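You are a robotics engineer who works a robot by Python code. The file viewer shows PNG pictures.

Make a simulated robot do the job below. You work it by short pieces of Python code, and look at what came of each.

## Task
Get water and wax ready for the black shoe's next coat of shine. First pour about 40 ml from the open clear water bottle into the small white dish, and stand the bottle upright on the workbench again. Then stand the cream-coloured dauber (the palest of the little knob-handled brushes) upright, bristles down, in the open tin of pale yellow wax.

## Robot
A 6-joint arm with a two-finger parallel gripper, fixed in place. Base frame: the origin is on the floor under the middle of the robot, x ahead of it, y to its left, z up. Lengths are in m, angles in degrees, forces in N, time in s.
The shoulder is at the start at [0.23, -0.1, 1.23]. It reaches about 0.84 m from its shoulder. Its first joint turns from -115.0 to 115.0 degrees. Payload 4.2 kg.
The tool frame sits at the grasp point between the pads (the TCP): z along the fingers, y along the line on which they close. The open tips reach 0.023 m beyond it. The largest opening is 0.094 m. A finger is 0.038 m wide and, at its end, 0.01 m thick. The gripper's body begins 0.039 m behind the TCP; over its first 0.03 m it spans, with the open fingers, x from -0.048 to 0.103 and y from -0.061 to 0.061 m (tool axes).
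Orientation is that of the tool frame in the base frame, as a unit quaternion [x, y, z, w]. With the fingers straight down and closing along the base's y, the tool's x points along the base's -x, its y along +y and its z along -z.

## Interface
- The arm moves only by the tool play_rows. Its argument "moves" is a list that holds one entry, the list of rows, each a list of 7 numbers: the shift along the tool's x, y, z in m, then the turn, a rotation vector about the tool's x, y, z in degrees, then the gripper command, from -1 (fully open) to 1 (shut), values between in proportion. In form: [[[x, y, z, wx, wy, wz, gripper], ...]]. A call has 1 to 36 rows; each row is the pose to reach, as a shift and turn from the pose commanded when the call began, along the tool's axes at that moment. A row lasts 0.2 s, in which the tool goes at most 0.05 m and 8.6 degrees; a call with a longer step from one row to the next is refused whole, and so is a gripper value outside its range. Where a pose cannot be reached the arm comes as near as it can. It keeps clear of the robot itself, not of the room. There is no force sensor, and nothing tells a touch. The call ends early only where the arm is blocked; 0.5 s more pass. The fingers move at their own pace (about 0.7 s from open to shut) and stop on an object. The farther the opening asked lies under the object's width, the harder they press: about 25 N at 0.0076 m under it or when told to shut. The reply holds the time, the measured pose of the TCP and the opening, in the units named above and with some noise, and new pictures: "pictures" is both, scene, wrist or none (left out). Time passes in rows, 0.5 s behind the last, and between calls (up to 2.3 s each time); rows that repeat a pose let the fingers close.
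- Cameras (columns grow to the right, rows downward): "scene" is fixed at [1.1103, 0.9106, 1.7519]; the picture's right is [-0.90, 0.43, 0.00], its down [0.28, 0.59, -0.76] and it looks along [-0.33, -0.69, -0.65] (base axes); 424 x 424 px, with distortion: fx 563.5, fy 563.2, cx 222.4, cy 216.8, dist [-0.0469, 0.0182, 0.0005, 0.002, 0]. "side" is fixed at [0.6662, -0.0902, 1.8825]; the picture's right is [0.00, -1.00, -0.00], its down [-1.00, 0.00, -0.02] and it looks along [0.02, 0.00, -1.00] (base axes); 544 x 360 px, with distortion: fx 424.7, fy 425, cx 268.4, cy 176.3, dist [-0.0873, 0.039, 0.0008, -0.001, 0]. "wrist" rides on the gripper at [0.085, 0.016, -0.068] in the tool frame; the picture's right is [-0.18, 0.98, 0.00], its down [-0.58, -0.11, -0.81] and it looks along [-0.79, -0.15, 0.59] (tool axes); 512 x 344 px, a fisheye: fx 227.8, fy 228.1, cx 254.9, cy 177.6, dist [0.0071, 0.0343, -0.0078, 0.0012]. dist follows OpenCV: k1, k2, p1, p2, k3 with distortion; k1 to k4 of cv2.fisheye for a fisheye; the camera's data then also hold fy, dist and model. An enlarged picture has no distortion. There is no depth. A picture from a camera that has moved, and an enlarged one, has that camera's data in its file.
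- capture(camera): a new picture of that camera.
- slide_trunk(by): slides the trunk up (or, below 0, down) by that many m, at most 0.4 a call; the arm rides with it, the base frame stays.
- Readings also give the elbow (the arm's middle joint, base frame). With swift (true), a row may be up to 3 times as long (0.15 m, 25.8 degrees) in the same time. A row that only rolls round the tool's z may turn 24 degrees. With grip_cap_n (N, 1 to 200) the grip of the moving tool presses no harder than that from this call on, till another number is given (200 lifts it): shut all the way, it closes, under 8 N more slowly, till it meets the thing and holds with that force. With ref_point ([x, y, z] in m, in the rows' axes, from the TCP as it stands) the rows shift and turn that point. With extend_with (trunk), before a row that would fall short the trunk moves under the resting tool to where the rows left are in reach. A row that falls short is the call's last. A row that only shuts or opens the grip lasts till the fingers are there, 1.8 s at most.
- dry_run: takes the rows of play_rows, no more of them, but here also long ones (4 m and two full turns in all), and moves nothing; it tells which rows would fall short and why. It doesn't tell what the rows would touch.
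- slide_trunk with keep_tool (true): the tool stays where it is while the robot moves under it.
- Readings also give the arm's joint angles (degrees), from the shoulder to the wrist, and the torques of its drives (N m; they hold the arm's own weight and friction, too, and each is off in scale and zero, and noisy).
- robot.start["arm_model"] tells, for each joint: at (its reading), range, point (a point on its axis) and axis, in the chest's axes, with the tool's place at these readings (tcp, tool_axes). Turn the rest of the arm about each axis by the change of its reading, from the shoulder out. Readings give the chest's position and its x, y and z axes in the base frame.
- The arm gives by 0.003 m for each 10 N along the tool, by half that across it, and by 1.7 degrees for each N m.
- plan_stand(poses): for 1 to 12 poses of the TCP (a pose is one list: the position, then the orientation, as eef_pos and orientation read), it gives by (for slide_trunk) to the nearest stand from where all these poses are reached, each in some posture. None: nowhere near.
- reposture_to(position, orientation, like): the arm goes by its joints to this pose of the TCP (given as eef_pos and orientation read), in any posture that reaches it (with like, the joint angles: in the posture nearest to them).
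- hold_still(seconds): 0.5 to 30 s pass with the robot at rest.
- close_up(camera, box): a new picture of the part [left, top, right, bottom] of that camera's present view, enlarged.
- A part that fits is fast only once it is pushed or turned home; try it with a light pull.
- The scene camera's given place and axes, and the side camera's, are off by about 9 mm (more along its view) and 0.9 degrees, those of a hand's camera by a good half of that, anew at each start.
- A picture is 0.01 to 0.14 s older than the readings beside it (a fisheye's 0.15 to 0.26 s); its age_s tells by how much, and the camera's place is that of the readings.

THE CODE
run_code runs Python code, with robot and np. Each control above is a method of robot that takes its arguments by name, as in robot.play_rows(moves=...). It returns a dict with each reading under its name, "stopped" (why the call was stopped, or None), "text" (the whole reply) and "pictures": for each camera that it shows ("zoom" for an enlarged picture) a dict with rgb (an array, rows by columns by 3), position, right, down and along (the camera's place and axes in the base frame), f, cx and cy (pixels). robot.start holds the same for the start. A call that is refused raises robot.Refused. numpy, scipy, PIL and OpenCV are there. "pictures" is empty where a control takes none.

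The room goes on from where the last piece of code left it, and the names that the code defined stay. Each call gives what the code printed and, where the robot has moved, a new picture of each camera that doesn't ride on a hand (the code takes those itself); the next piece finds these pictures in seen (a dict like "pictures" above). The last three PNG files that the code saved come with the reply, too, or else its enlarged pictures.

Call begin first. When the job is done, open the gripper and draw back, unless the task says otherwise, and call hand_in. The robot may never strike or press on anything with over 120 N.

Request:
begin()

```text
The code runs in /workdir/runs/start0.
clock: 0.0
eef_pos: [0.516, 0.3113, 1.0936]
orientation: [0.0, 1.0, 0.0, 0.0]
finger_gap: 0.0941
joint angles: [-55.1, 41.4, 0.0, 94.4, 0.0, 44.2, 55.1]
joint torques: [0.44, -19.42, 0.5, -6.7, -0.09, -0.08, 0.01]
elbow: [0.3756, 0.1106, 1.4688]
trunk travel left (down, up): [-0.825, 0.165]
chest position: [0.2299, 0.0004, 1.2302]
chest axes: [[1.0, 0.0, 0.0], [0.0, 1.0, 0.0], [0.0, 0.0, 1.0]]
at 0 s; pictures: scene, side
```

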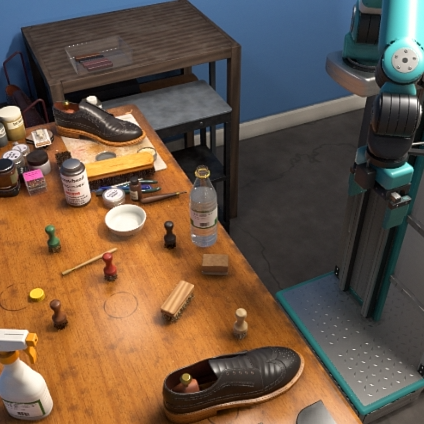

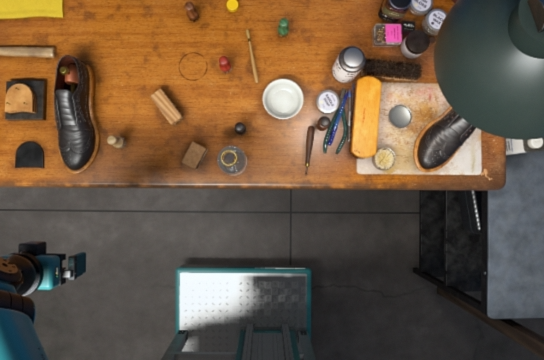

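```python
import numpy as np, json
from PIL import Image
s=robot.start
for k,v in s.items():
    if k!='pictures': print(k, v)
for k,v in s['pictures'].items():
    print(k,{a:(b if a!='rgb' else b.shape) for a,b in v.items()})
r=robot.close_up(camera='side',box=[200,60,440,200])
Image.fromarray(r['pictures']['zoom']['rgb']).save('a.png')
print({a:(b if a!='rgb' else b.shape) for a,b in r['pictures']['zoom'].items()})
r=robot.close_up(camera='scene',box=[80,140,280,340])
Image.fromarray(r['pictures']['zoom']['rgb']).save('b.png')
r=robot.capture(camera='wrist')
Image.fromarray(r['pictures']['wrist']['rgb']).save('c.png')
print({a:(b if a!='rgb' else b.shape) for a,b in r['pictures']['wrist'].items()})
```

```text
stopped None
text clock: 0.0
eef_pos: [0.516, 0.3113, 1.0936]
orientation: [0.0, 1.0, 0.0, 0.0]
finger_gap: 0.0941
joint angles: [-55.1, 41.4, 0.0, 94.4, 0.0, 44.2, 55.1]
joint torques: [0.44, -19.42, 0.5, -6.7, -0.09, -0.08, 0.01]
elbow: [0.3756, 0.1106, 1.4688]
trunk travel left (down, up): [-0.825, 0.165]
chest position: [0.2299, 0.0004, 1.2302]
chest axes: [[1.0, 0.0, 0.0], [0.0, 1.0, 0.0], [0.0, 0.0, 1.0]]
clock 0.0
eef_pos [0.516, 0.3113, 1.0936]
orientation [0.0, 1.0, 0.0, 0.0]
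finger_gap 0.0941
joint angles [-55.1, 41.4, 0.0, 94.4, 0.0, 44.2, 55.1]
joint torques [0.44, -19.42, 0.5, -6.7, -0.09, -0.08, 0.01]
elbow [0.3756, 0.1106, 1.4688]
trunk travel left (down, up) [-0.825, 0.165]
chest position [0.2299, 0.0004, 1.2302]
chest axes [[1.0, 0.0, 0.0], [0.0, 1.0, 0.0], [0.0, 0.0, 1.0]]
arm_model {'at': [-55.12, 41.43, 0.0, 94.41, 0.0, 44.16, 55.12], 'range': [[-112.0, 112.0], [-18.0, 155.0], [0.0, 0.0], [2.0, 147.0], [-84.0, 84.0], [-115.0, 115.0], [-172.0, 172.0]], 'point': [[-0.0001, -0.1, -0.0999], [-0.0001, -0.1, 0.0001], [0.0396, -0.0431, 0.0788], [0.1479, 0.1123, 0.2382], [0.2562, 0.2676, 0.0957], [0.2865, 0.3111, 0.0411], [0.2865, 0.3111, -0.0289]], 'axis': [[0.0, 0.0, -1.0], [-0.8204, 0.5718, 0.0], [0.0, 0.0, 0.0], [-0.8204, 0.5718, 0.0], [-0.4102, -0.5886, -0.6967], [-0.8204, 0.5718, 0.0], [0.0, 0.0, -1.0]], 'slides': [False, False, False, False, False, False, False], 'tcp': [0.2865, 0.3111, -0.1359], 'tool_axes': [[-1.0, -0.0001, 0.0], [-0.0001, 1.0, 0.0], [0.0, 0.0, -1.0]]}
scene {'position': array([1.1103, 0.9106, 1.7519]), 'right': array([-0.9014,  0.4329,  0.    ]), 'down': array([ 0.2813,  0.5857, -0.7602]), 'along': array([-0.3291, -0.6852, -0.6497]), 'f': 563.5, 'cx': 222.4, 'cy': 216.8, 'fy': 563.2, 'dist': array([-0.0469,  0.0182,  0.0005,  0.002 ,  0.    ]), 'model': 'radial', 'age_s': 0.035, 'rgb': (424, 424, 3)}
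wrist {'position': array([0.4317, 0.3272, 1.1619]), 'right': array([ 1.836e-01,  9.830e-01, -6.000e-04]), 'down': array([ 0.5818, -0.1082,  0.8061]), 'along': array([ 0.7924, -0.1483, -0.5917]), 'f': 227.8, 'cx': 254.9, 'cy': 177.6, 'fy': 228.1, 'dist': array([ 0.0071,  0.0343, -0.0078,  0.0012]), 'model': 'fisheye', 'age_s': 0.196, 'rgb': (344, 512, 3)}
side {'position': array([ 0.6662, -0.0902,  1.8825]), 'right': array([ 0.e+00, -1.e+00, -3.e-04]), 'down': array([-0.9998,  0.    , -0.0201]), 'along': array([ 2.010e-02,  3.000e-04, -9.998e-01]), 'f': 424.7, 'cx': 268.4, 'cy': 176.3, 'fy': 425.0, 'dist': array([-0.0873,  0.039 ,  0.0008, -0.001 ,  0.    ]), 'model': 'radial', 'age_s': 0.024, 'rgb': (360, 544, 3)}
{'position': array([ 0.6662, -0.0902,  1.8825]), 'right': array([ 0.e+00, -1.e+00, -3.e-04]), 'down': array([-0.9998,  0.    , -0.0201]), 'along': array([ 2.010e-02,  3.000e-04, -9.998e-01]), 'f': 945.6, 'cx': 153.5, 'cy': 284.6, 'age_s': 0.024, 'rgb': (358, 544, 3)}
{'position': array([0.4317, 0.3272, 1.1619]), 'right': array([ 1.836e-01,  9.830e-01, -6.000e-04]), 'down': array([ 0.5818, -0.1082,  0.8061]), 'along': array([ 0.7924, -0.1483, -0.5917]), 'f': 227.8, 'cx': 254.9, 'cy': 177.6, 'fy': 228.1, 'dist': array([ 0.0071,  0.0343, -0.0078,  0.0012]), 'model': 'fisheye', 'age_s': 0.196, 'rgb': (344, 512, 3)}
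at 0 s; pictures: a.png, b.png, c.png
```

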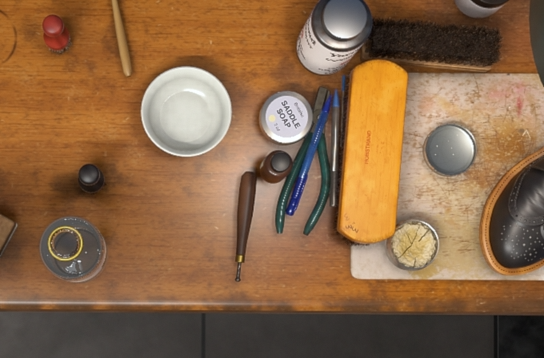

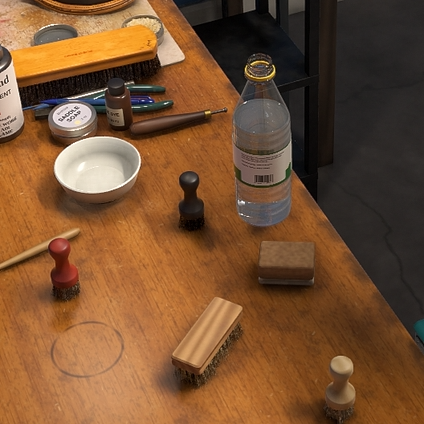

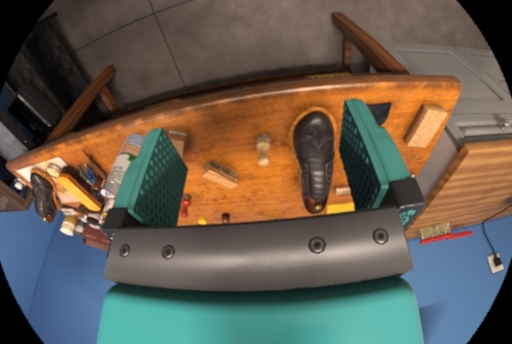

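```python
import cv2
from scipy.spatial.transform import Rotation as Rot
def save(p,name,scale=1):
    im=Image.fromarray(p['rgb'])
    if scale!=1: im=im.resize((int(im.width*scale),int(im.height*scale)),Image.LANCZOS)
    im.save(name)
def ray(p,u,v):
    m=p.get('model',None); fy=p.get('fy',p['f'])
    K=np.array([[p['f'],0,p['cx']],[0,fy,p['cy']],[0,0,1.]])
    if m=='fisheye':
        xd=(u-p['cx'])/p['f']; yd=(v-p['cy'])/fy; td=np.hypot(xd,yd); k=p['dist']; t=td
        for i in range(30):
            t-= (t*(1+k[0]*t**2+k[1]*t**4+k[2]*t**6+k[3]*t**8)-td)/(1+3*k[0]*t**2+5*k[1]*t**4+7*k[2]*t**6+9*k[3]*t**8)
        d=np.array([np.sin(t)*xd/max(td,1e-9),np.sin(t)*yd/max(td,1e-9),np.cos(t)])
    elif m=='radial':
        x,y=cv2.undistortPoints(np.array([[[u,v]]],float),K,np.array(p['dist']))[0,0]; d=np.array([x,y,1])
    else:
        d=np.array([(u-p['cx'])/p['f'],(v-p['cy'])/fy,1])
    w=d[0]*np.array(p['right'])+d[1]*np.array(p['down'])+d[2]*np.array(p['along'])
    return np.array(p['position']),w/np.linalg.norm(w)
def proj(p,X):
    X=np.atleast_2d(X)-np.array(p['position'])
    c=np.stack([X@p['right'],X@p['down'],X@p['along']],1)
    m=p.get('model',None); fy=p.get('fy',p['f'])
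    if m=='fisheye':
        r=np.hypot(c[:,0],c[:,1]); t=np.arctan2(r,c[:,2]); k=p['dist']
        td=t*(1+k[0]*t**2+k[1]*t**4+k[2]*t**6+k[3]*t**8)
        x=td*c[:,0]/r; y=td*c[:,1]/r
    else:
        x=c[:,0]/c[:,2]; y=c[:,1]/c[:,2]
        if m=='radial':
            k1,k2,p1,p2,k3=p['dist']; r2=x*x+y*y; g=1+k1*r2+k2*r2**2+k3*r2**3
            x,y=x*g+2*p1*x*y+p2*(r2+2*x*x), y*g+p1*(r2+2*y*y)+2*p2*x*y
    return np.stack([p['f']*x+p['cx'],fy*y+p['cy']],1)
def tri(*obs):
    A=np.zeros((3,3));b=np.zeros(3);rs=[]
    for p,u,v in obs:
        o,d=ray(p,u,v); M=np.eye(3)-np.outer(d,d); A+=M;b+=M@o; rs.append((o,M))
    X=np.linalg.solve(A,b)
    return X.round(4),[round(float(np.linalg.norm(M@(X-o))),4) for o,M in rs]
def onz(p,u,v,z):
    o,d=ray(p,u,v); return (o+d*(z-o[2])/d[2]).round(4)
def zoom(cam,box,name=None,scale=1):
    p=robot.close_up(camera=cam,box=box)['pictures']['zoom']
    if name: save(p,name,scale)
    return p
z1=zoom('scene',[165,160,255,250],'a.png',2)
z2=zoom('side',[205,70,345,180],'b.png',2)
z3=zoom('scene',[90,130,170,240],'c.png',2)
```

```text
at 0 s; pictures: a.png, b.png, c.png
```

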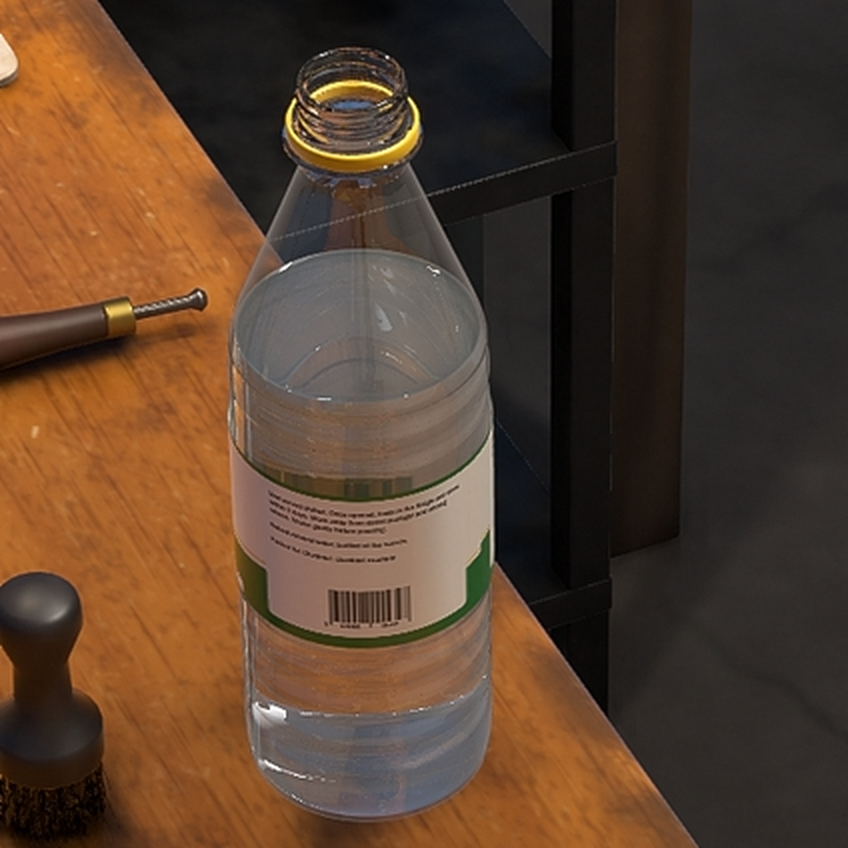

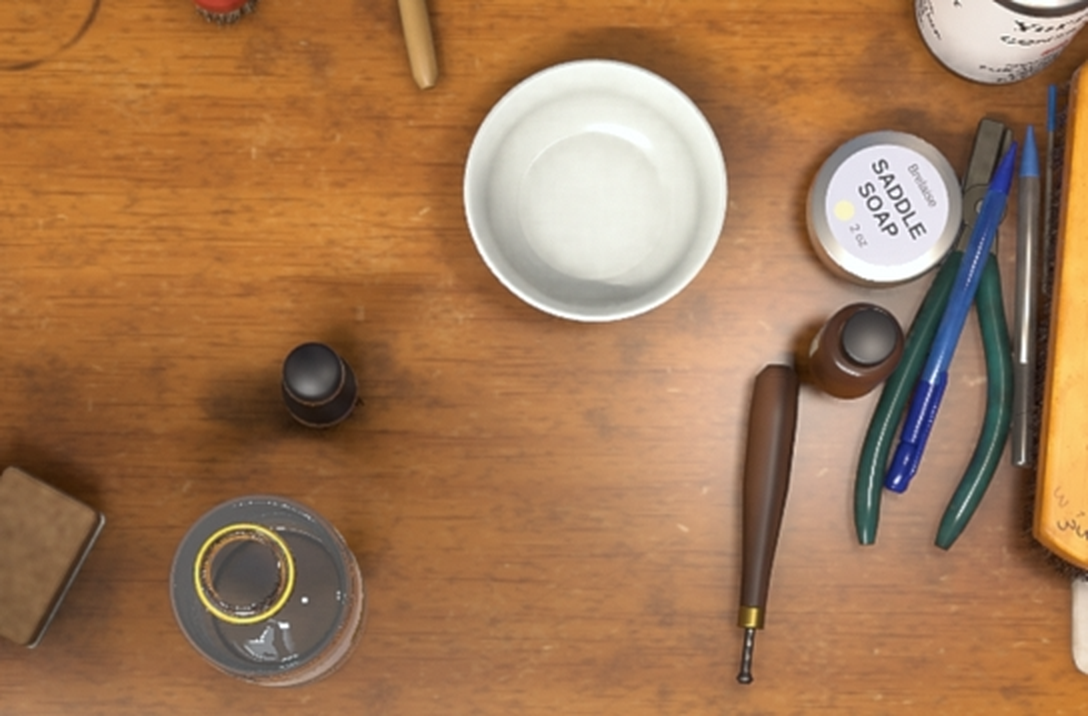

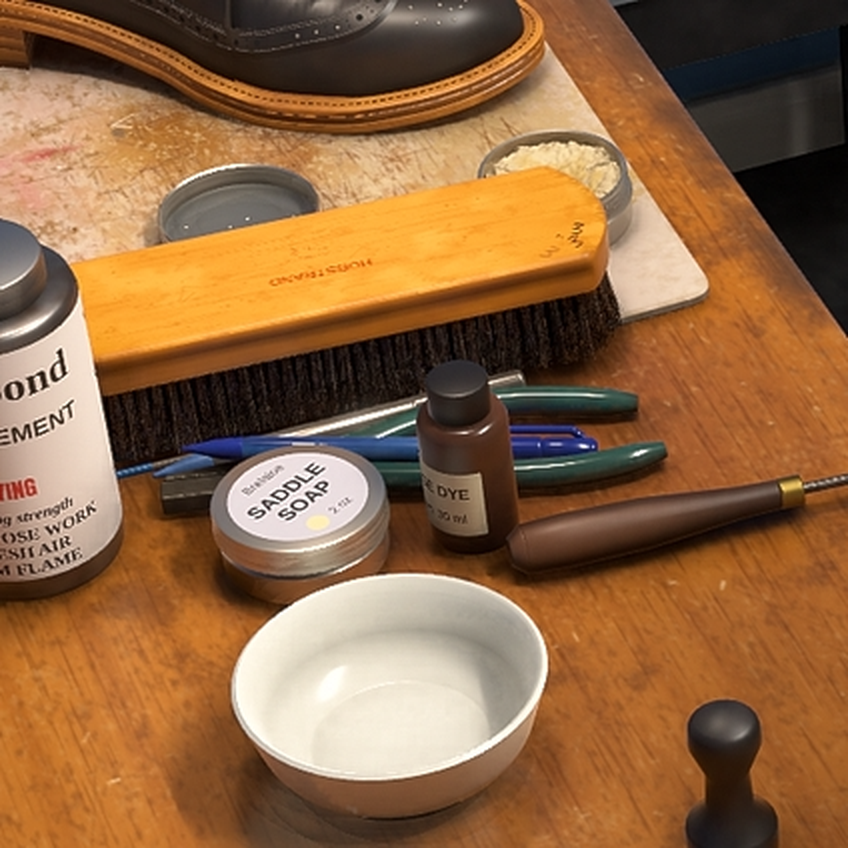

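```python
h=lambda p,u,v:(p,u/2-0.25,v/2-0.25)
print('mouth',tri(h(z1,351,82),h(z2,241,571)))
print('ring',tri(h(z1,353,127),h(z2,244,573)))
print('dish rim',tri(h(z3,390,676),h(z2,595,190)))
print('tool tip',tri(h(z1,199,299),h(z2,745,677)))
print('black knob',tri(h(z3,724,735),h(z2,312,371)))
print('soap',tri(h(z3,300,497),h(z2,889,205)))
z4=zoom('scene',[205,290,275,360],'a.png',2)
z5=zoom('side',[70,105,170,175],'b.png',2)
z6=zoom('side',[335,110,435,180],'c.png',2)
```

```text
mouth (array([ 0.7193, -0.0091,  1.0365]), [0.0018, 0.0018])
ring (array([ 0.7194, -0.0088,  1.0238]), [0.0019, 0.0019])
dish rim (array([ 0.8742, -0.125 ,  0.864 ]), [0.0, 0.0])
tool tip (array([ 0.6924, -0.1821,  0.8422]), [0.0009, 0.0009])
black knob (array([ 0.8013, -0.0213,  0.8939]), [0.0012, 0.0012])
soap (array([ 0.8702, -0.2357,  0.8559]), [0.0, 0.0])
at 0 s; pictures: a.png, b.png, c.png
```

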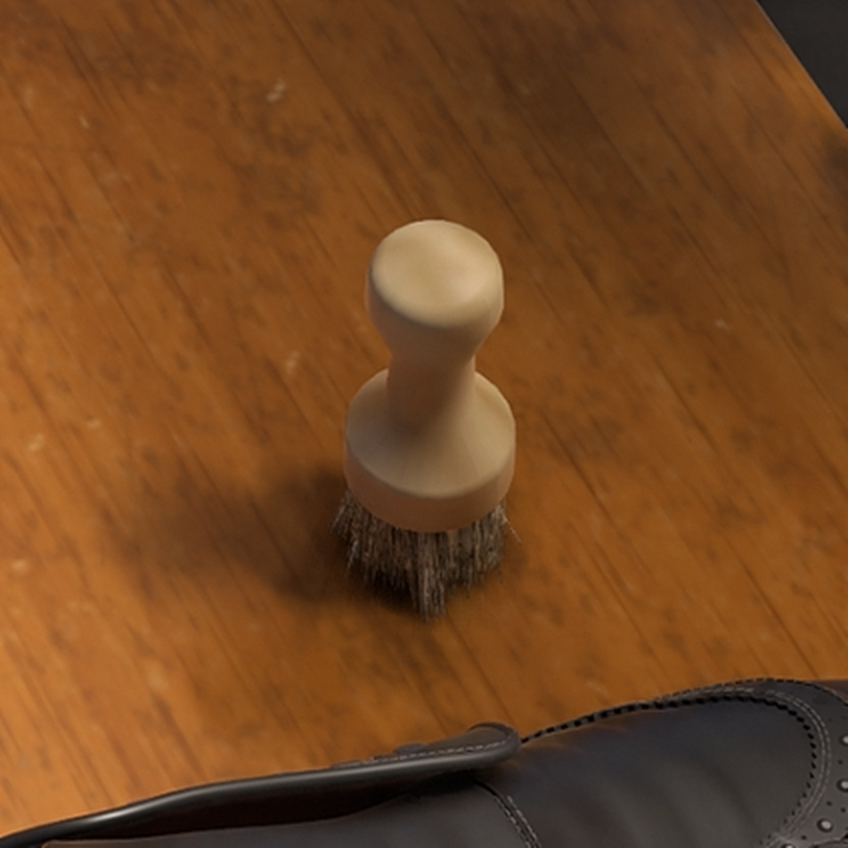

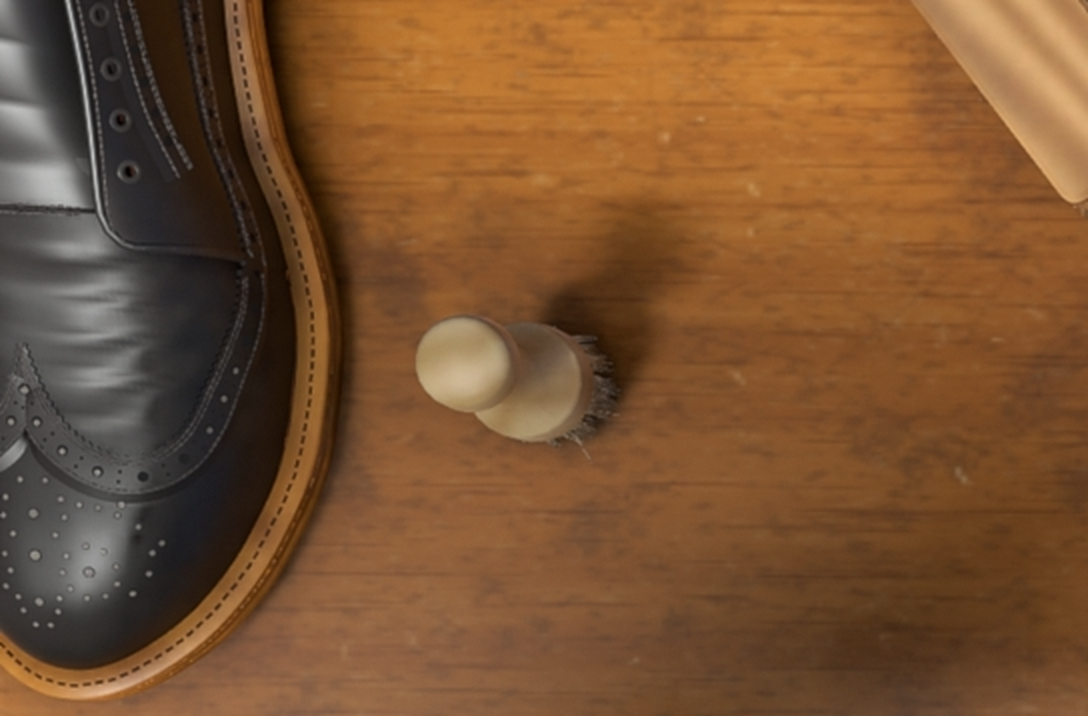

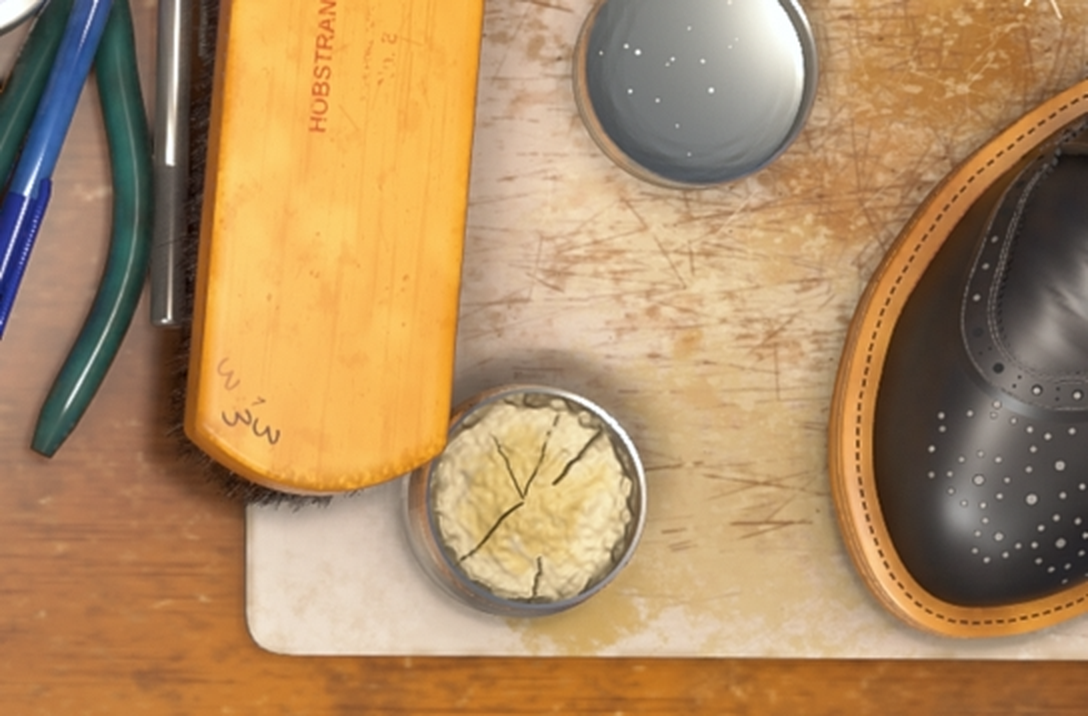

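```python
print('dauber top',tri(h(z4,436,268),h(z5,462,363)))
print('dauber shoulder',tri(h(z4,430,432),h(z5,525,382)))
print('tin rim',tri(h(z3,554,168),h(z6,537,495)))
print('mat corner',tri(h(z3,706,296),h(z6,255,645)))
print('lid',tri(h(z3,240,208),h(z6,700,60)))
for z in [0.82,0.825,0.83,0.835]:
    print(z,onz(*h(z1,370,750),z), onz(*h(z4,426,555),z))
save(s['pictures']['side'],'a.png',2)
save(s['pictures']['scene'],'b.png',2)
z7=zoom('scene',[0,60,170,230],'c.png',2)
```

```text
dauber top (array([0.7696, 0.2807, 0.8949]), [0.0019, 0.0019])
dauber shoulder (array([0.7696, 0.2809, 0.8533]), [0.0017, 0.0017])
tin rim (array([ 0.7306, -0.3712,  0.865 ]), [0.0, 0.0])
mat corner (array([ 0.6963, -0.3103,  0.8363]), [0.0006, 0.0006])
lid (array([ 0.8371, -0.415 ,  0.8518]), [0.0006, 0.0006])
0.82 [ 0.7151 -0.0145  0.82  ] [0.7679 0.2812 0.82  ]
0.825 [ 0.7172 -0.0095  0.825 ] [0.7697 0.2846 0.825 ]
0.83 [ 0.7194 -0.0045  0.83  ] [0.7715 0.2879 0.83  ]
0.835 [7.215e-01 4.000e-04 8.350e-01] [0.7734 0.2913 0.835 ]
at 0 s; pictures: a.png, b.png, c.png
```

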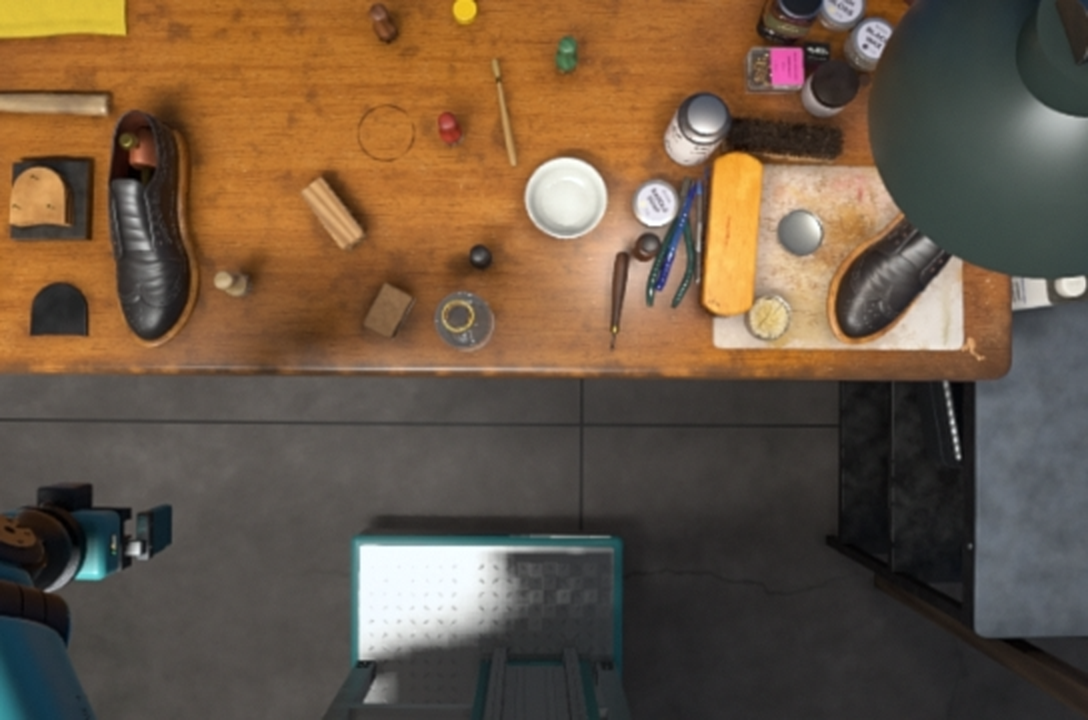

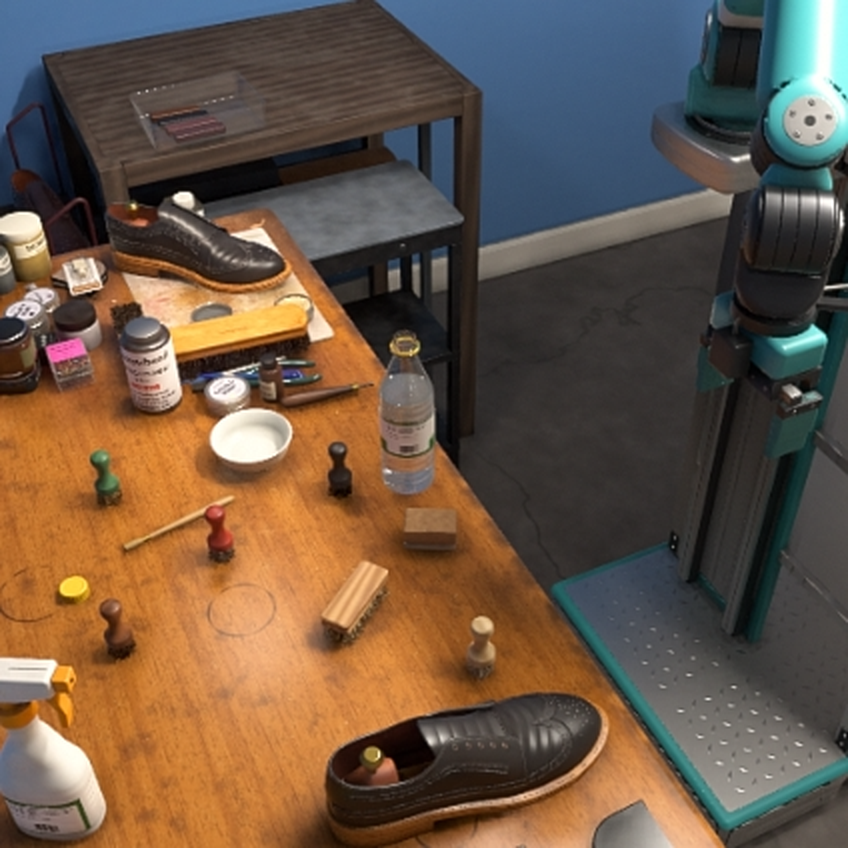

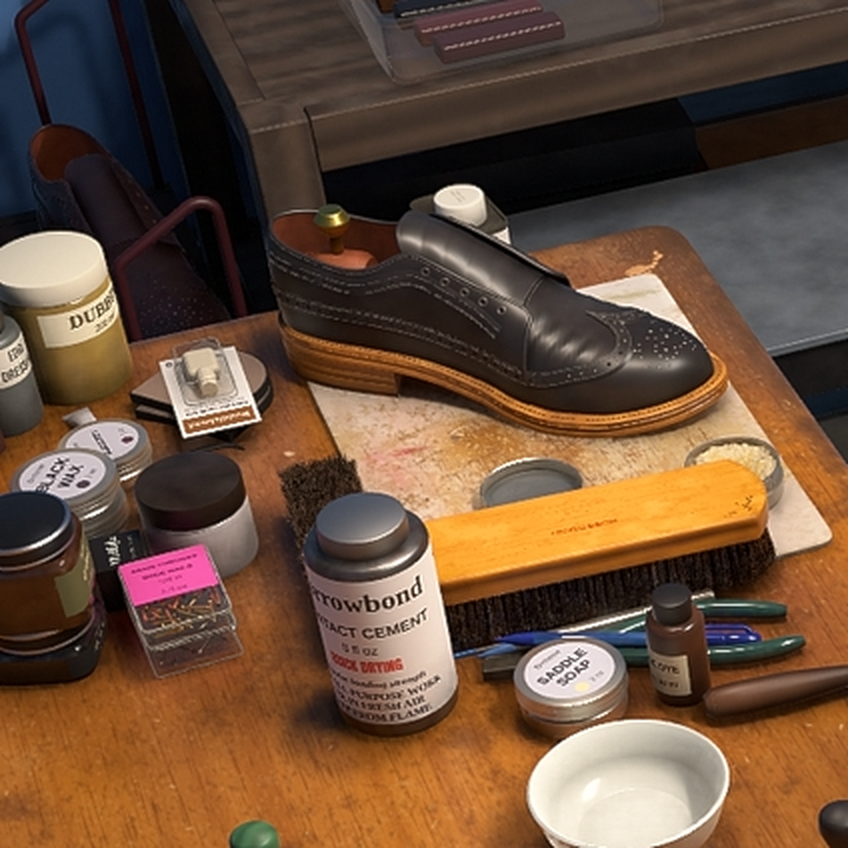

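```python
from scipy.spatial.transform import Slerp
CMD={'p':np.array([0.5164,0.3113,1.0940]),'R':Rot.from_quat([0,1,0,0]),'g':-1.0}
LAST={}
def Rtool(pitch,yaw=0,roll=0):
    # pitch: 90 = fingers straight down, 0 = horizontal ahead; yaw about base z
    return Rot.from_euler('z',yaw,degrees=True)*Rot.from_euler('y',pitch-90,degrees=True)*Rot.from_quat([0,1,0,0])*Rot.from_euler('z',roll,degrees=True)
def rows_of(poses,g):
    R0=CMD['R'];p0=CMD['p'];rows=[]
    for i,(p,R) in enumerate(poses):
        gi=g[i] if hasattr(g,'__len__') else g
        rows.append([float(a) for a in list(R0.inv().apply(p-p0))+list((R0.inv()*R).as_rotvec(degrees=True))+[gi]])
    return rows
def report(r):
    e=(CMD['R'].inv()*Rot.from_quat(r['orientation'])).as_rotvec(degrees=True)
    print('t',r['clock'],'pos',r['eef_pos'],'err mm',((np.array(r['eef_pos'])-CMD['p'])*1000).round(1),'rot err',e.round(2),'gap',r['finger_gap'],'stopped',r['stopped'])
    print('  q',r['joint angles'],'tau',r['joint torques'],'elbow',r['elbow'])
def play(poses,g=None,quiet=False,**kw):
    if g is None: g=CMD['g']
    r=robot.play_rows(moves=[rows_of(poses,g)],**kw)
    CMD['p'],CMD['R']=np.array(poses[-1][0]),poses[-1][1]
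    CMD['g']=g[-1] if hasattr(g,'__len__') else g
    LAST['r']=r
    if not quiet or r['stopped']: report(r)
    if r['stopped']: print(r['text']); raise RuntimeError('stopped')
    return r
def sm(t): return t*t*(3-2*t)
def seg(p0,R0,p1,R1,v=0.12,w=25,n=None):
    d=np.linalg.norm(p1-p0); a=np.degrees((R0.inv()*R1).magnitude())
    if n is None: n=int(max(2,np.ceil(max(d/v,a/w)/0.2)))
    sl=Slerp([0,1],Rot.concatenate([R0,R1]))
    return [(p0+(p1-p0)*sm(i/n),sl(sm(i/n))) for i in range(1,n+1)]
def goto(p,R=None,v=0.12,w=25,n=None,g=None,**kw):
    if R is None: R=CMD['R']
    ps=seg(CMD['p'],CMD['R'],np.array(p,float),R,v,w,n)
    for i in range(0,len(ps),36): r=play(ps[i:i+36],g,**kw)
    return r
def dry(poses):
    r=robot.dry_run(moves=[rows_of([(np.array(p,float),R) for p,R in poses],CMD['g'])]); print(r['text'])
WP=[]
def wshot(name=None,box=None,scale=2):
    if box is None: r=robot.capture(camera='wrist'); p=r['pictures']['wrist']
    else: r=robot.close_up(camera='wrist',box=box); p=r['pictures']['zoom']
    p=dict(p); p['cmd_p']=CMD['p'].copy(); p['cmd_R']=CMD['R']; 
    WP.append(p)
    if name: save(p,name,scale)
    return p
r=goto([0.52,0.05,1.12],Rtool(90))
print(r['text'])
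w1=wshot('a.png')
dry([([0.55,0.0,1.12],Rtool(50)),([0.58,0.0,1.12],Rtool(25))])
```

```text
t 2.6 pos [0.5207, 0.0499, 1.1202] err mm [ 0.7 -0.1  0.2] rot err [-0.11  0.    0.  ] gap 0.0941 stopped None
  q [-27.2, 18.2, 0.0, 132.8, -0.1, 29.0, 27.2] tau [0.06, -11.74, 0.46, -5.25, 0.0, -0.09, 0.06] elbow [0.359, -0.0326, 1.5494]
clock: 2.6
eef_pos: [0.5207, 0.0499, 1.1202]
orientation: [0.0, 1.0, 0.001, 0.0]
finger_gap: 0.0941
joint angles: [-27.2, 18.2, 0.0, 132.8, -0.1, 29.0, 27.2]
joint torques: [0.06, -11.74, 0.46, -5.25, 0.0, -0.09, 0.06]
elbow: [0.359, -0.0326, 1.5494]
joints allow a turn about the tool's z of: [140.0, -200.0]
trunk travel left (down, up): [-0.825, 0.165]
chest position: [0.2299, 0.0003, 1.2302]
chest axes: [[1.0, 0.0, -0.0001], [0.0, 1.0, 0.0001], [0.0001, -0.0001, 1.0]]
would fall short: row 1, 2 (row 1: joint 3 at its end (1 is at the shoulder); short by 0.017 m and 12.0 degrees; the last pose is in reach with the trunk moved by 0.15 m; with extend_with the robot looks for a place from which the rows are in reach)
at 3 s; pictures: scene, side, a.png
```

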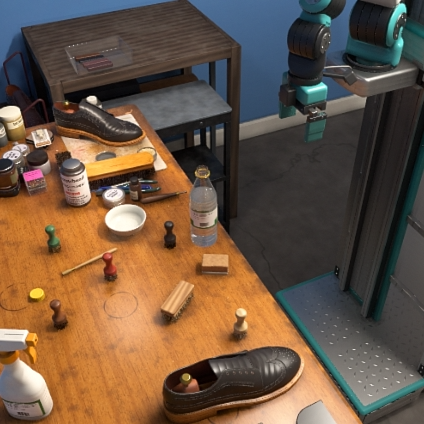

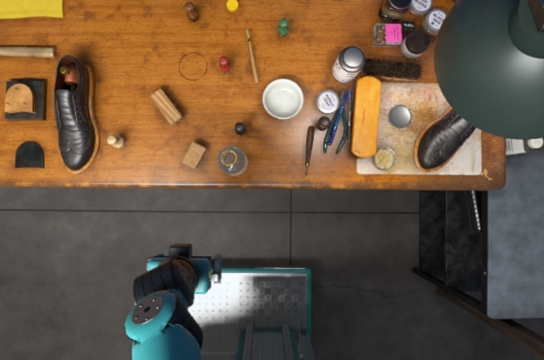

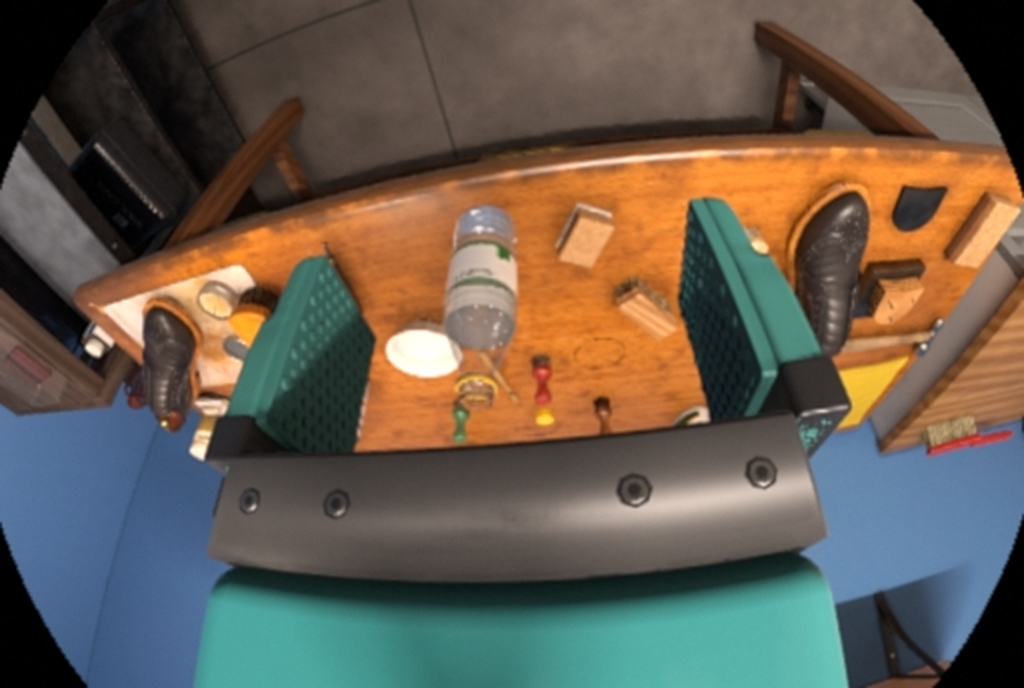

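```python
AM=s['arm_model']
def fk(q,chest_z=1.2302,pts=False):
    T=np.eye(4); out=[]
    for i in range(7):
        a=np.array(AM['axis'][i]); pt=np.array(AM['point'][i])
        out.append(T[:3,:3]@pt+T[:3,3]+[0.2299,0.0004,chest_z])
        if np.linalg.norm(a)<0.1: continue
        Ri=Rot.from_rotvec(a/np.linalg.norm(a)*np.radians(q[i]-AM['at'][i])).as_matrix()
        Ti=np.eye(4);Ti[:3,:3]=Ri;Ti[:3,3]=pt-Ri@pt; T=T@Ti
    p=T[:3,:3]@AM['tcp']+T[:3,3]+[0.2299,0.0004,chest_z]
    R=Rot.from_matrix(T[:3,:3]@np.array(AM['tool_axes']).T)
    return (p,R,out) if pts else (p,R)
from scipy.optimize import least_squares
IDX=[0,1,3,4,5,6]
def ik(p,R,chest_z=1.2302,q0=None):
    if q0 is None: q0=LAST['r']['joint angles']
    def f(x):
        q=np.zeros(7);q[IDX]=x; pp,RR=fk(q,chest_z)
        return np.r_[(pp-p)*1000,(RR.inv()*R).as_rotvec(degrees=True)*3]
    rg=np.array(AM['range'])[IDX]
    x0=np.clip(np.array(q0)[IDX],rg[:,0]+.01,rg[:,1]-.01)
    o=least_squares(f,x0,bounds=(rg[:,0],rg[:,1])); q=np.zeros(7);q[IDX]=o.x
    return q.round(1),round(float(np.linalg.norm(o.fun)),2)
print(fk(r['joint angles'])[0])
for cz in [1.23,1.13,1.03]:
  print(cz)
  for name,p,R in [('pre',[0.62,-0.02,0.96],Rtool(20,10)),('grasp',[0.72,-0.01,0.92],Rtool(20,10)),('lift',[0.72,-0.01,0.99],Rtool(20,10)),('mid',[0.75,-0.125,0.95],Rtool(60)),('pour',[0.75,-0.125,0.91],Rtool(100)),('dauber',[0.77,0.28,0.885],Rtool(90)),('tin',[0.73,-0.37,0.92],Rtool(90))]:
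    q,e=ik(np.array(p),R,cz); print('  ',name,q,e,fk(q,cz,True)[2][3].round(2))
dry([([0.66,0.18,1.10],Rtool(60)),([0.72,0.2,1.12],Rtool(35))])
```

```text
[0.5198213  0.04986483 1.12055448]
1.23
   pre [-10.8  70.5   0.  136.9  -5.7 -97.4  -5.4] 0.0 [ 0.57 -0.04  1.31]
   grasp [ -6.   74.6   0.  115.2 -20.1 -79.1 -21.1] 0.0 [ 0.57 -0.06  1.29]
   lift [-13.8  62.3   0.  123.6  14.1 -75.4  15. ] 0.0 [ 0.55 -0.02  1.36]
   mid [  3.7  56.7   0.  107.4  -1.9 -14.1  -3.7] 0.0 [ 0.54 -0.12  1.39]
   pour [ 2.6 70.   0.  74.4  0.6 45.6 -3. ] 0.0 [ 0.57 -0.12  1.32]
   dauber [-35.1  98.5   0.   12.7   0.   65.9  35.1] 12.26 [0.51 0.1  1.14]
   tin [ 28.4  70.6   0.   69.6  -0.   39.8 -28.4] 0.0 [ 0.53 -0.26  1.31]
1.13
   pre [ -9.6  50.5   0.  147.   -9.2 -87.6  -9.3] 3.8 [ 0.52 -0.05  1.32]
   grasp [-12.1  56.7   0.  126.5   6.7 -73.    7.1] 0.0 [ 0.54 -0.03  1.29]
   lift [-11.1  44.    0.  131.1   2.5 -65.1   2.7] 0.0 [ 0.49 -0.05  1.36]
   mid [  3.7  42.2   0.  111.4  -1.8  -3.6  -3.3] 0.0 [ 0.49 -0.12  1.36]
   pour [ 2.5 57.4  0.  79.9  0.7 52.7 -3.1] 0.0 [ 0.54 -0.11  1.29]
   dauber [-35.1  88.3   0.   16.1   0.   75.6  35.1] 0.0 [0.52 0.1  1.1 ]
   tin [ 28.4  58.4   0.   74.7   0.   46.9 -28.4] 0.0 [ 0.51 -0.25  1.28]
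1.03
   pre [-14.6  25.    0.  147.    7.8 -58.2   8.5] 26.54 [ 0.4  -0.05  1.33]
   grasp [-11.   38.5   0.  132.3   1.9 -60.8   2. ] 0.0 [ 0.47 -0.05  1.28]
   lift [-10.8  26.3   0.  132.9   1.2 -49.2   1.2] 0.0 [ 0.41 -0.06  1.33]
   mid [  3.7  29.5   0.  110.2  -1.9  10.3  -2.9] 0.0 [ 0.43 -0.11  1.32]
   pour [ 2.5 47.2  0.  79.7  1.  63.1 -3.3] 0.0 [ 0.51 -0.11  1.24]
   dauber [-35.1  76.1   0.   23.7  -0.   80.2  35.1] 0.0 [0.51 0.1  1.08]
   tin [ 28.4  48.8   0.   73.7  -0.   57.5 -28.4] 0.0 [ 0.48 -0.24  1.23]
every row is in reach
at 3 s; pictures: scene, side
```

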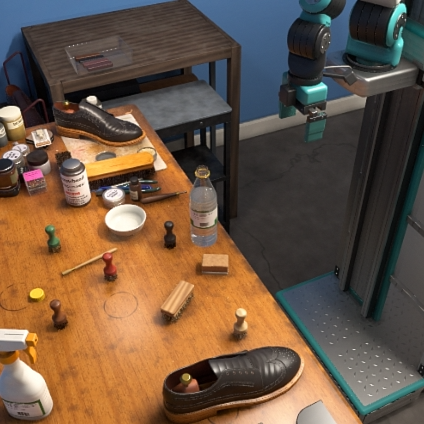

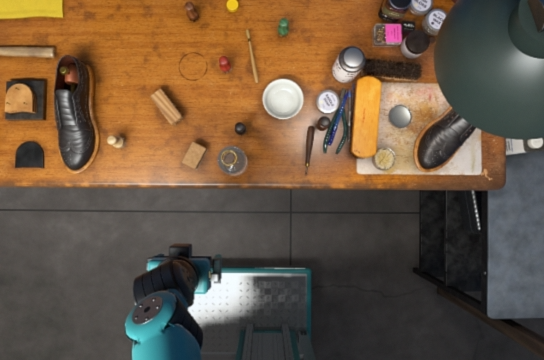

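```python
SH=np.array([0.2298,-0.0996])
def az(p): return np.degrees(np.arctan2(p[1]-SH[1],p[0]-SH[0]))
def Rrad(p,pitch,roll=0): return Rtool(pitch,az(p),roll)
def radseg(p0,pi0,ro0,p1,pi1,ro1,n):
    p0=np.array(p0,float);p1=np.array(p1,float);out=[]
    for i in range(1,n+1):
        t=sm(i/n);p=p0+(p1-p0)*t
        out.append((p,Rrad(p,pi0+(pi1-pi0)*t,ro0+(ro1-ro0)*t)))
    return out
p0=CMD['p'].copy()
print((Rrad(p0,90,az(p0)).inv()*CMD['R']).as_rotvec(degrees=True))
ps=radseg(p0,90,az(p0),[0.62,0.16,1.13],70,0,10)+radseg([0.62,0.16,1.13],70,0,[0.70,0.16,1.15],25,0,12)
dry(ps)
r=play(ps)
w2=wshot('a.png')
```

```text
[0. 0. 0.]
every row is in reach
t 7.5 pos [0.7013, 0.1589, 1.1502] err mm [ 1.3 -1.1  0.2] rot err [-0.21  0.29 -0.02] gap 0.0941 stopped None
  q [-28.6, 34.1, 0.0, 123.6, -0.8, -42.5, -0.7] tau [0.59, -16.73, 0.33, -5.17, -0.02, -1.2, 0.07] elbow [0.4299, 0.0093, 1.4998]
at 7 s; pictures: scene, side, a.png
```

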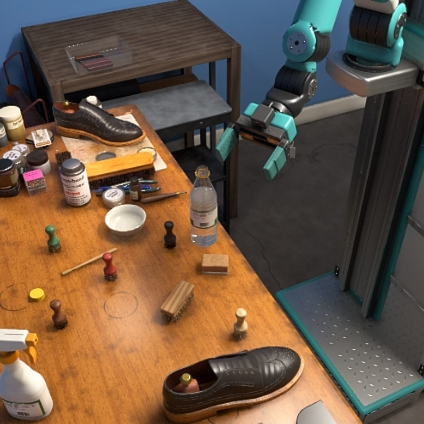

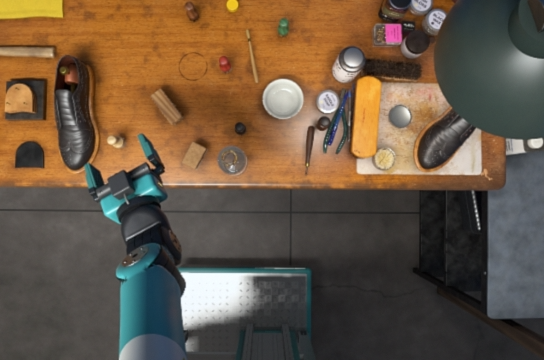

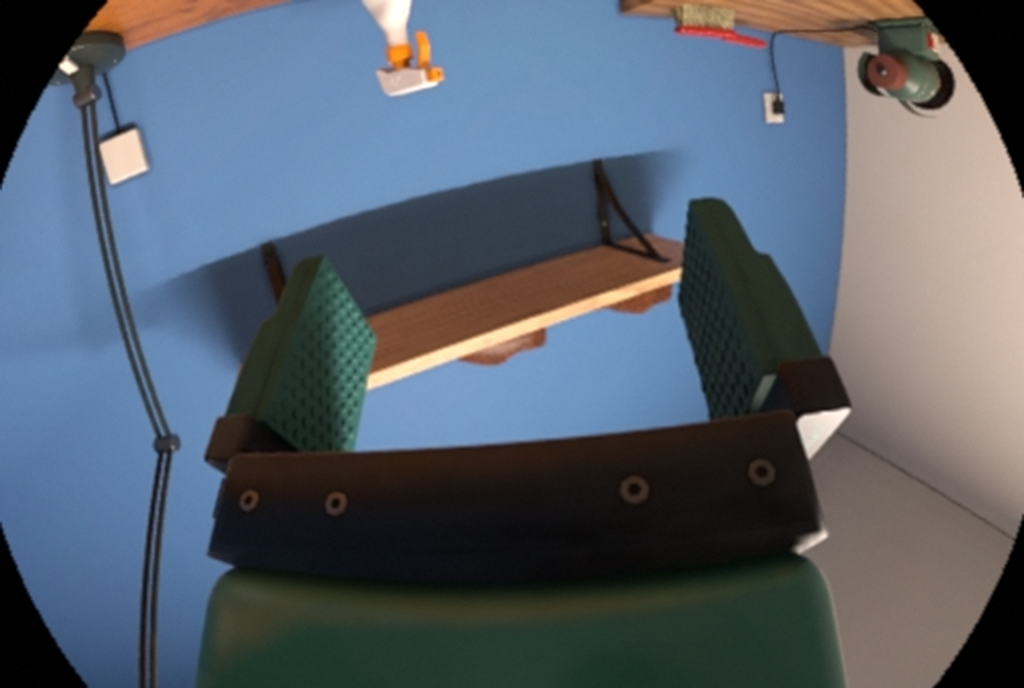

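```python
sc2=dict(seen['scene']); sd2=dict(seen['side'])
# enlarged pictures of the gripper for calibration
g1s=zoom('scene',[205,95,305,195],'b.png',2); g1d=zoom('side',[70,120,190,220],'c.png',2); g1pose=(np.array(r['eef_pos']),Rot.from_quat(r['orientation']))
p0=CMD['p'].copy()
r=play(radseg(p0,25,0,p0,25,85,12))
w3=wshot('a.png')
```

```text
t 10.3 pos [0.7001, 0.1602, 1.1516] err mm [0.1 0.2 1.6] rot err [-0.15 -0.12  0.07] gap 0.0941 stopped None
  q [-29.0, 34.1, 0.0, 123.9, 0.2, -43.1, 85.2] tau [-0.29, -16.29, -0.05, -5.3, 0.03, -1.21, 0.08] elbow [0.4254, 0.0116, 1.5007]
at 10 s; pictures: scene, side, b.png, c.png, a.png
```

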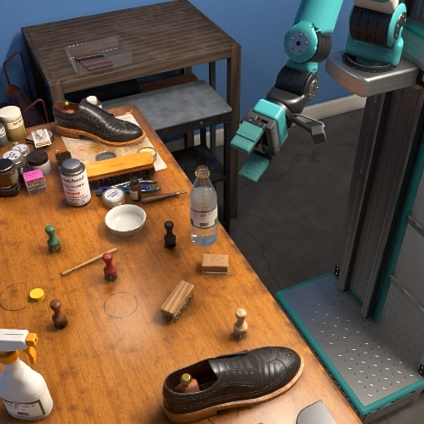

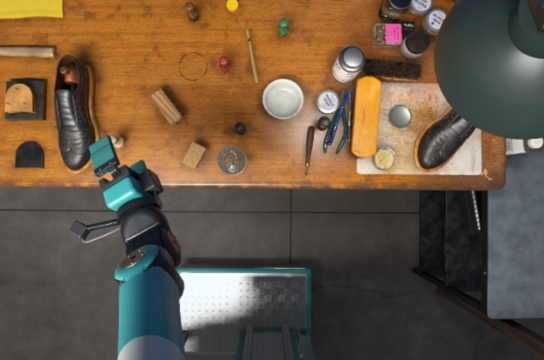

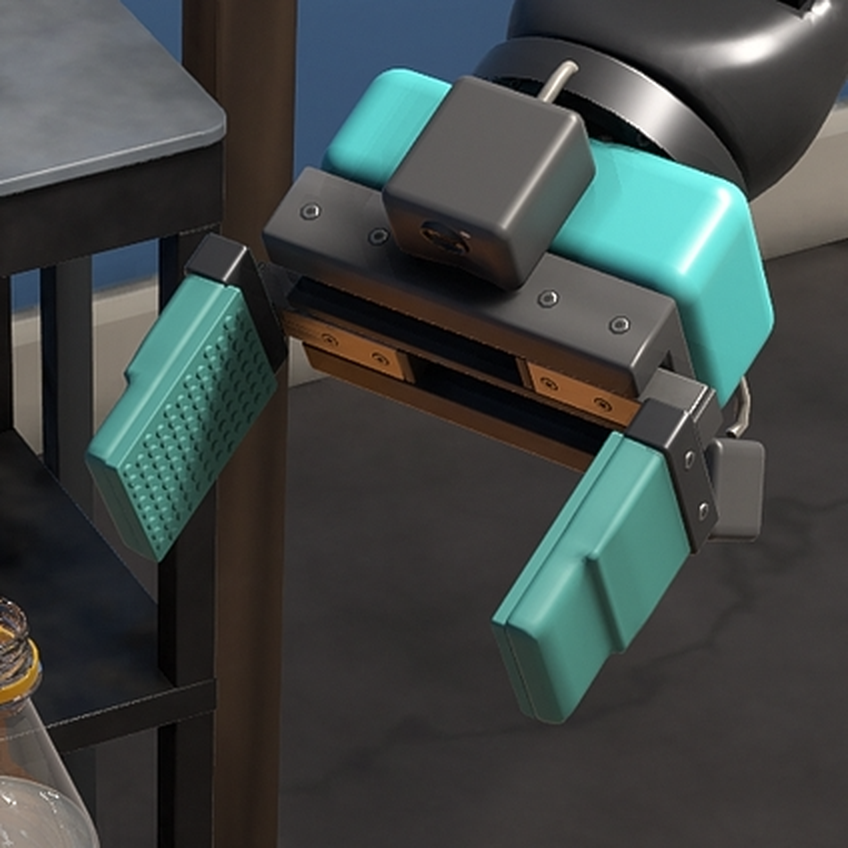

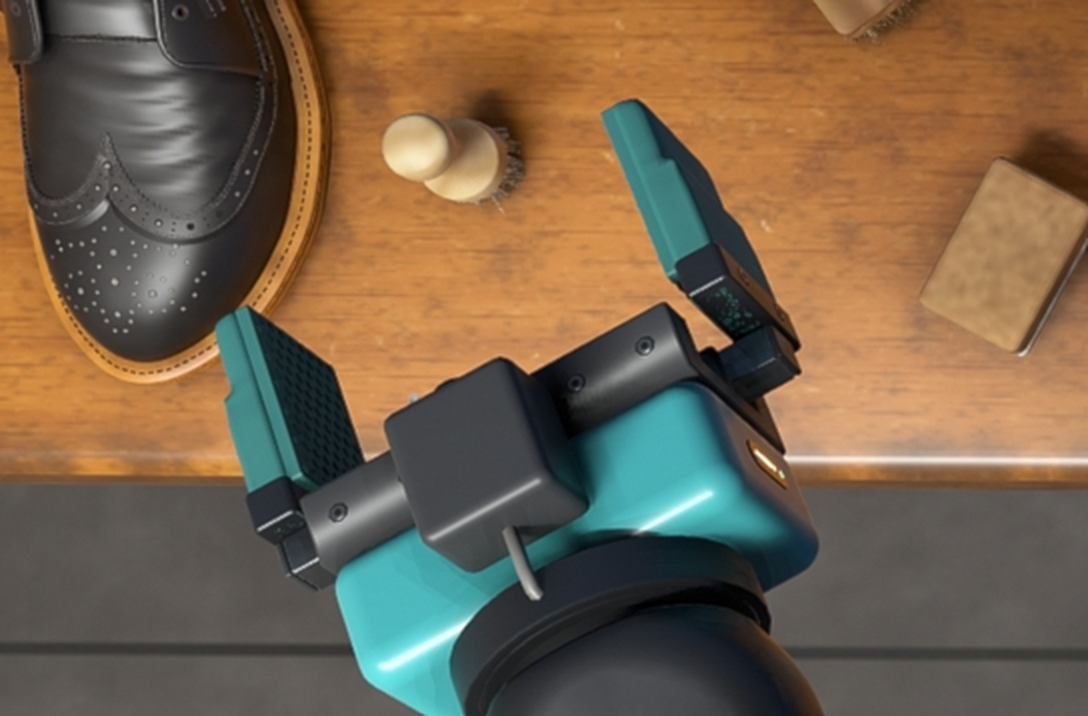

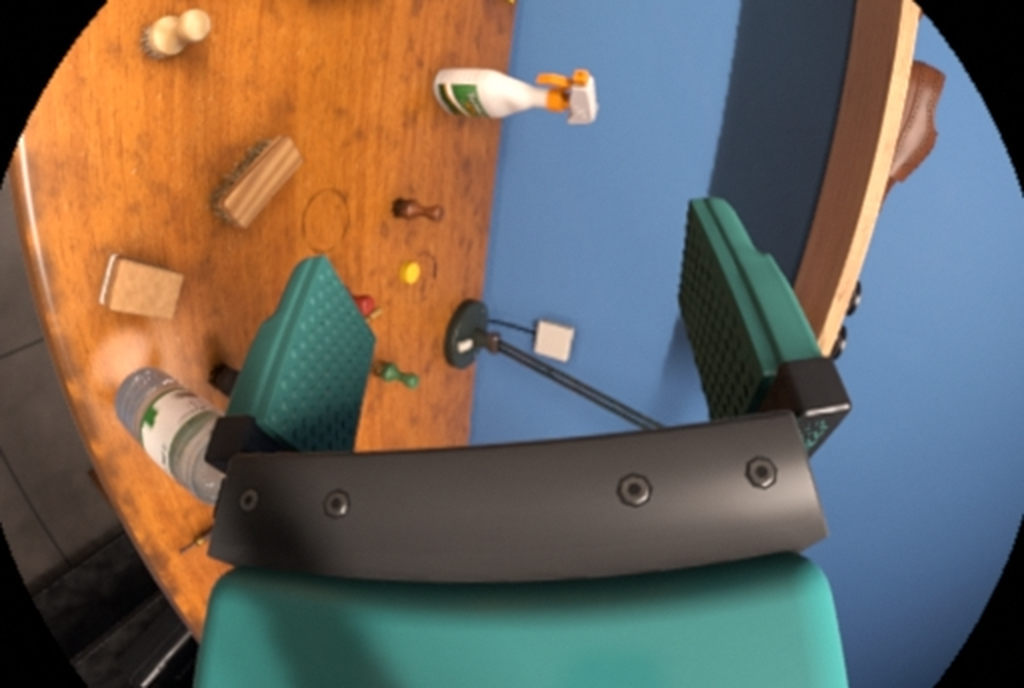

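```python
g2s=zoom('scene',[225,90,335,200]); g2d=zoom('side',[60,125,190,250]); g2pose=(np.array(r['eef_pos']),Rot.from_quat(r['orientation']))
p0=CMD['p'].copy()
ps=radseg(p0,25,85,[0.72,0.0,1.2],10,40,14)
dry(ps)
r=play(ps)
w4=wshot('a.png')
```

```text
every row is in reach
t 13.6 pos [0.7214, 0.0003, 1.1996] err mm [ 1.4  0.3 -0.4] rot err [-0.13  0.08  0.19] gap 0.0941 stopped None
  q [-11.6, 29.2, 0.0, 134.1, 0.2, -63.3, 40.4] tau [0.14, -14.87, 0.16, -5.25, -0.01, -1.19, 0.0] elbow [0.4273, -0.06, 1.5168]
at 14 s; pictures: scene, side, a.png
```

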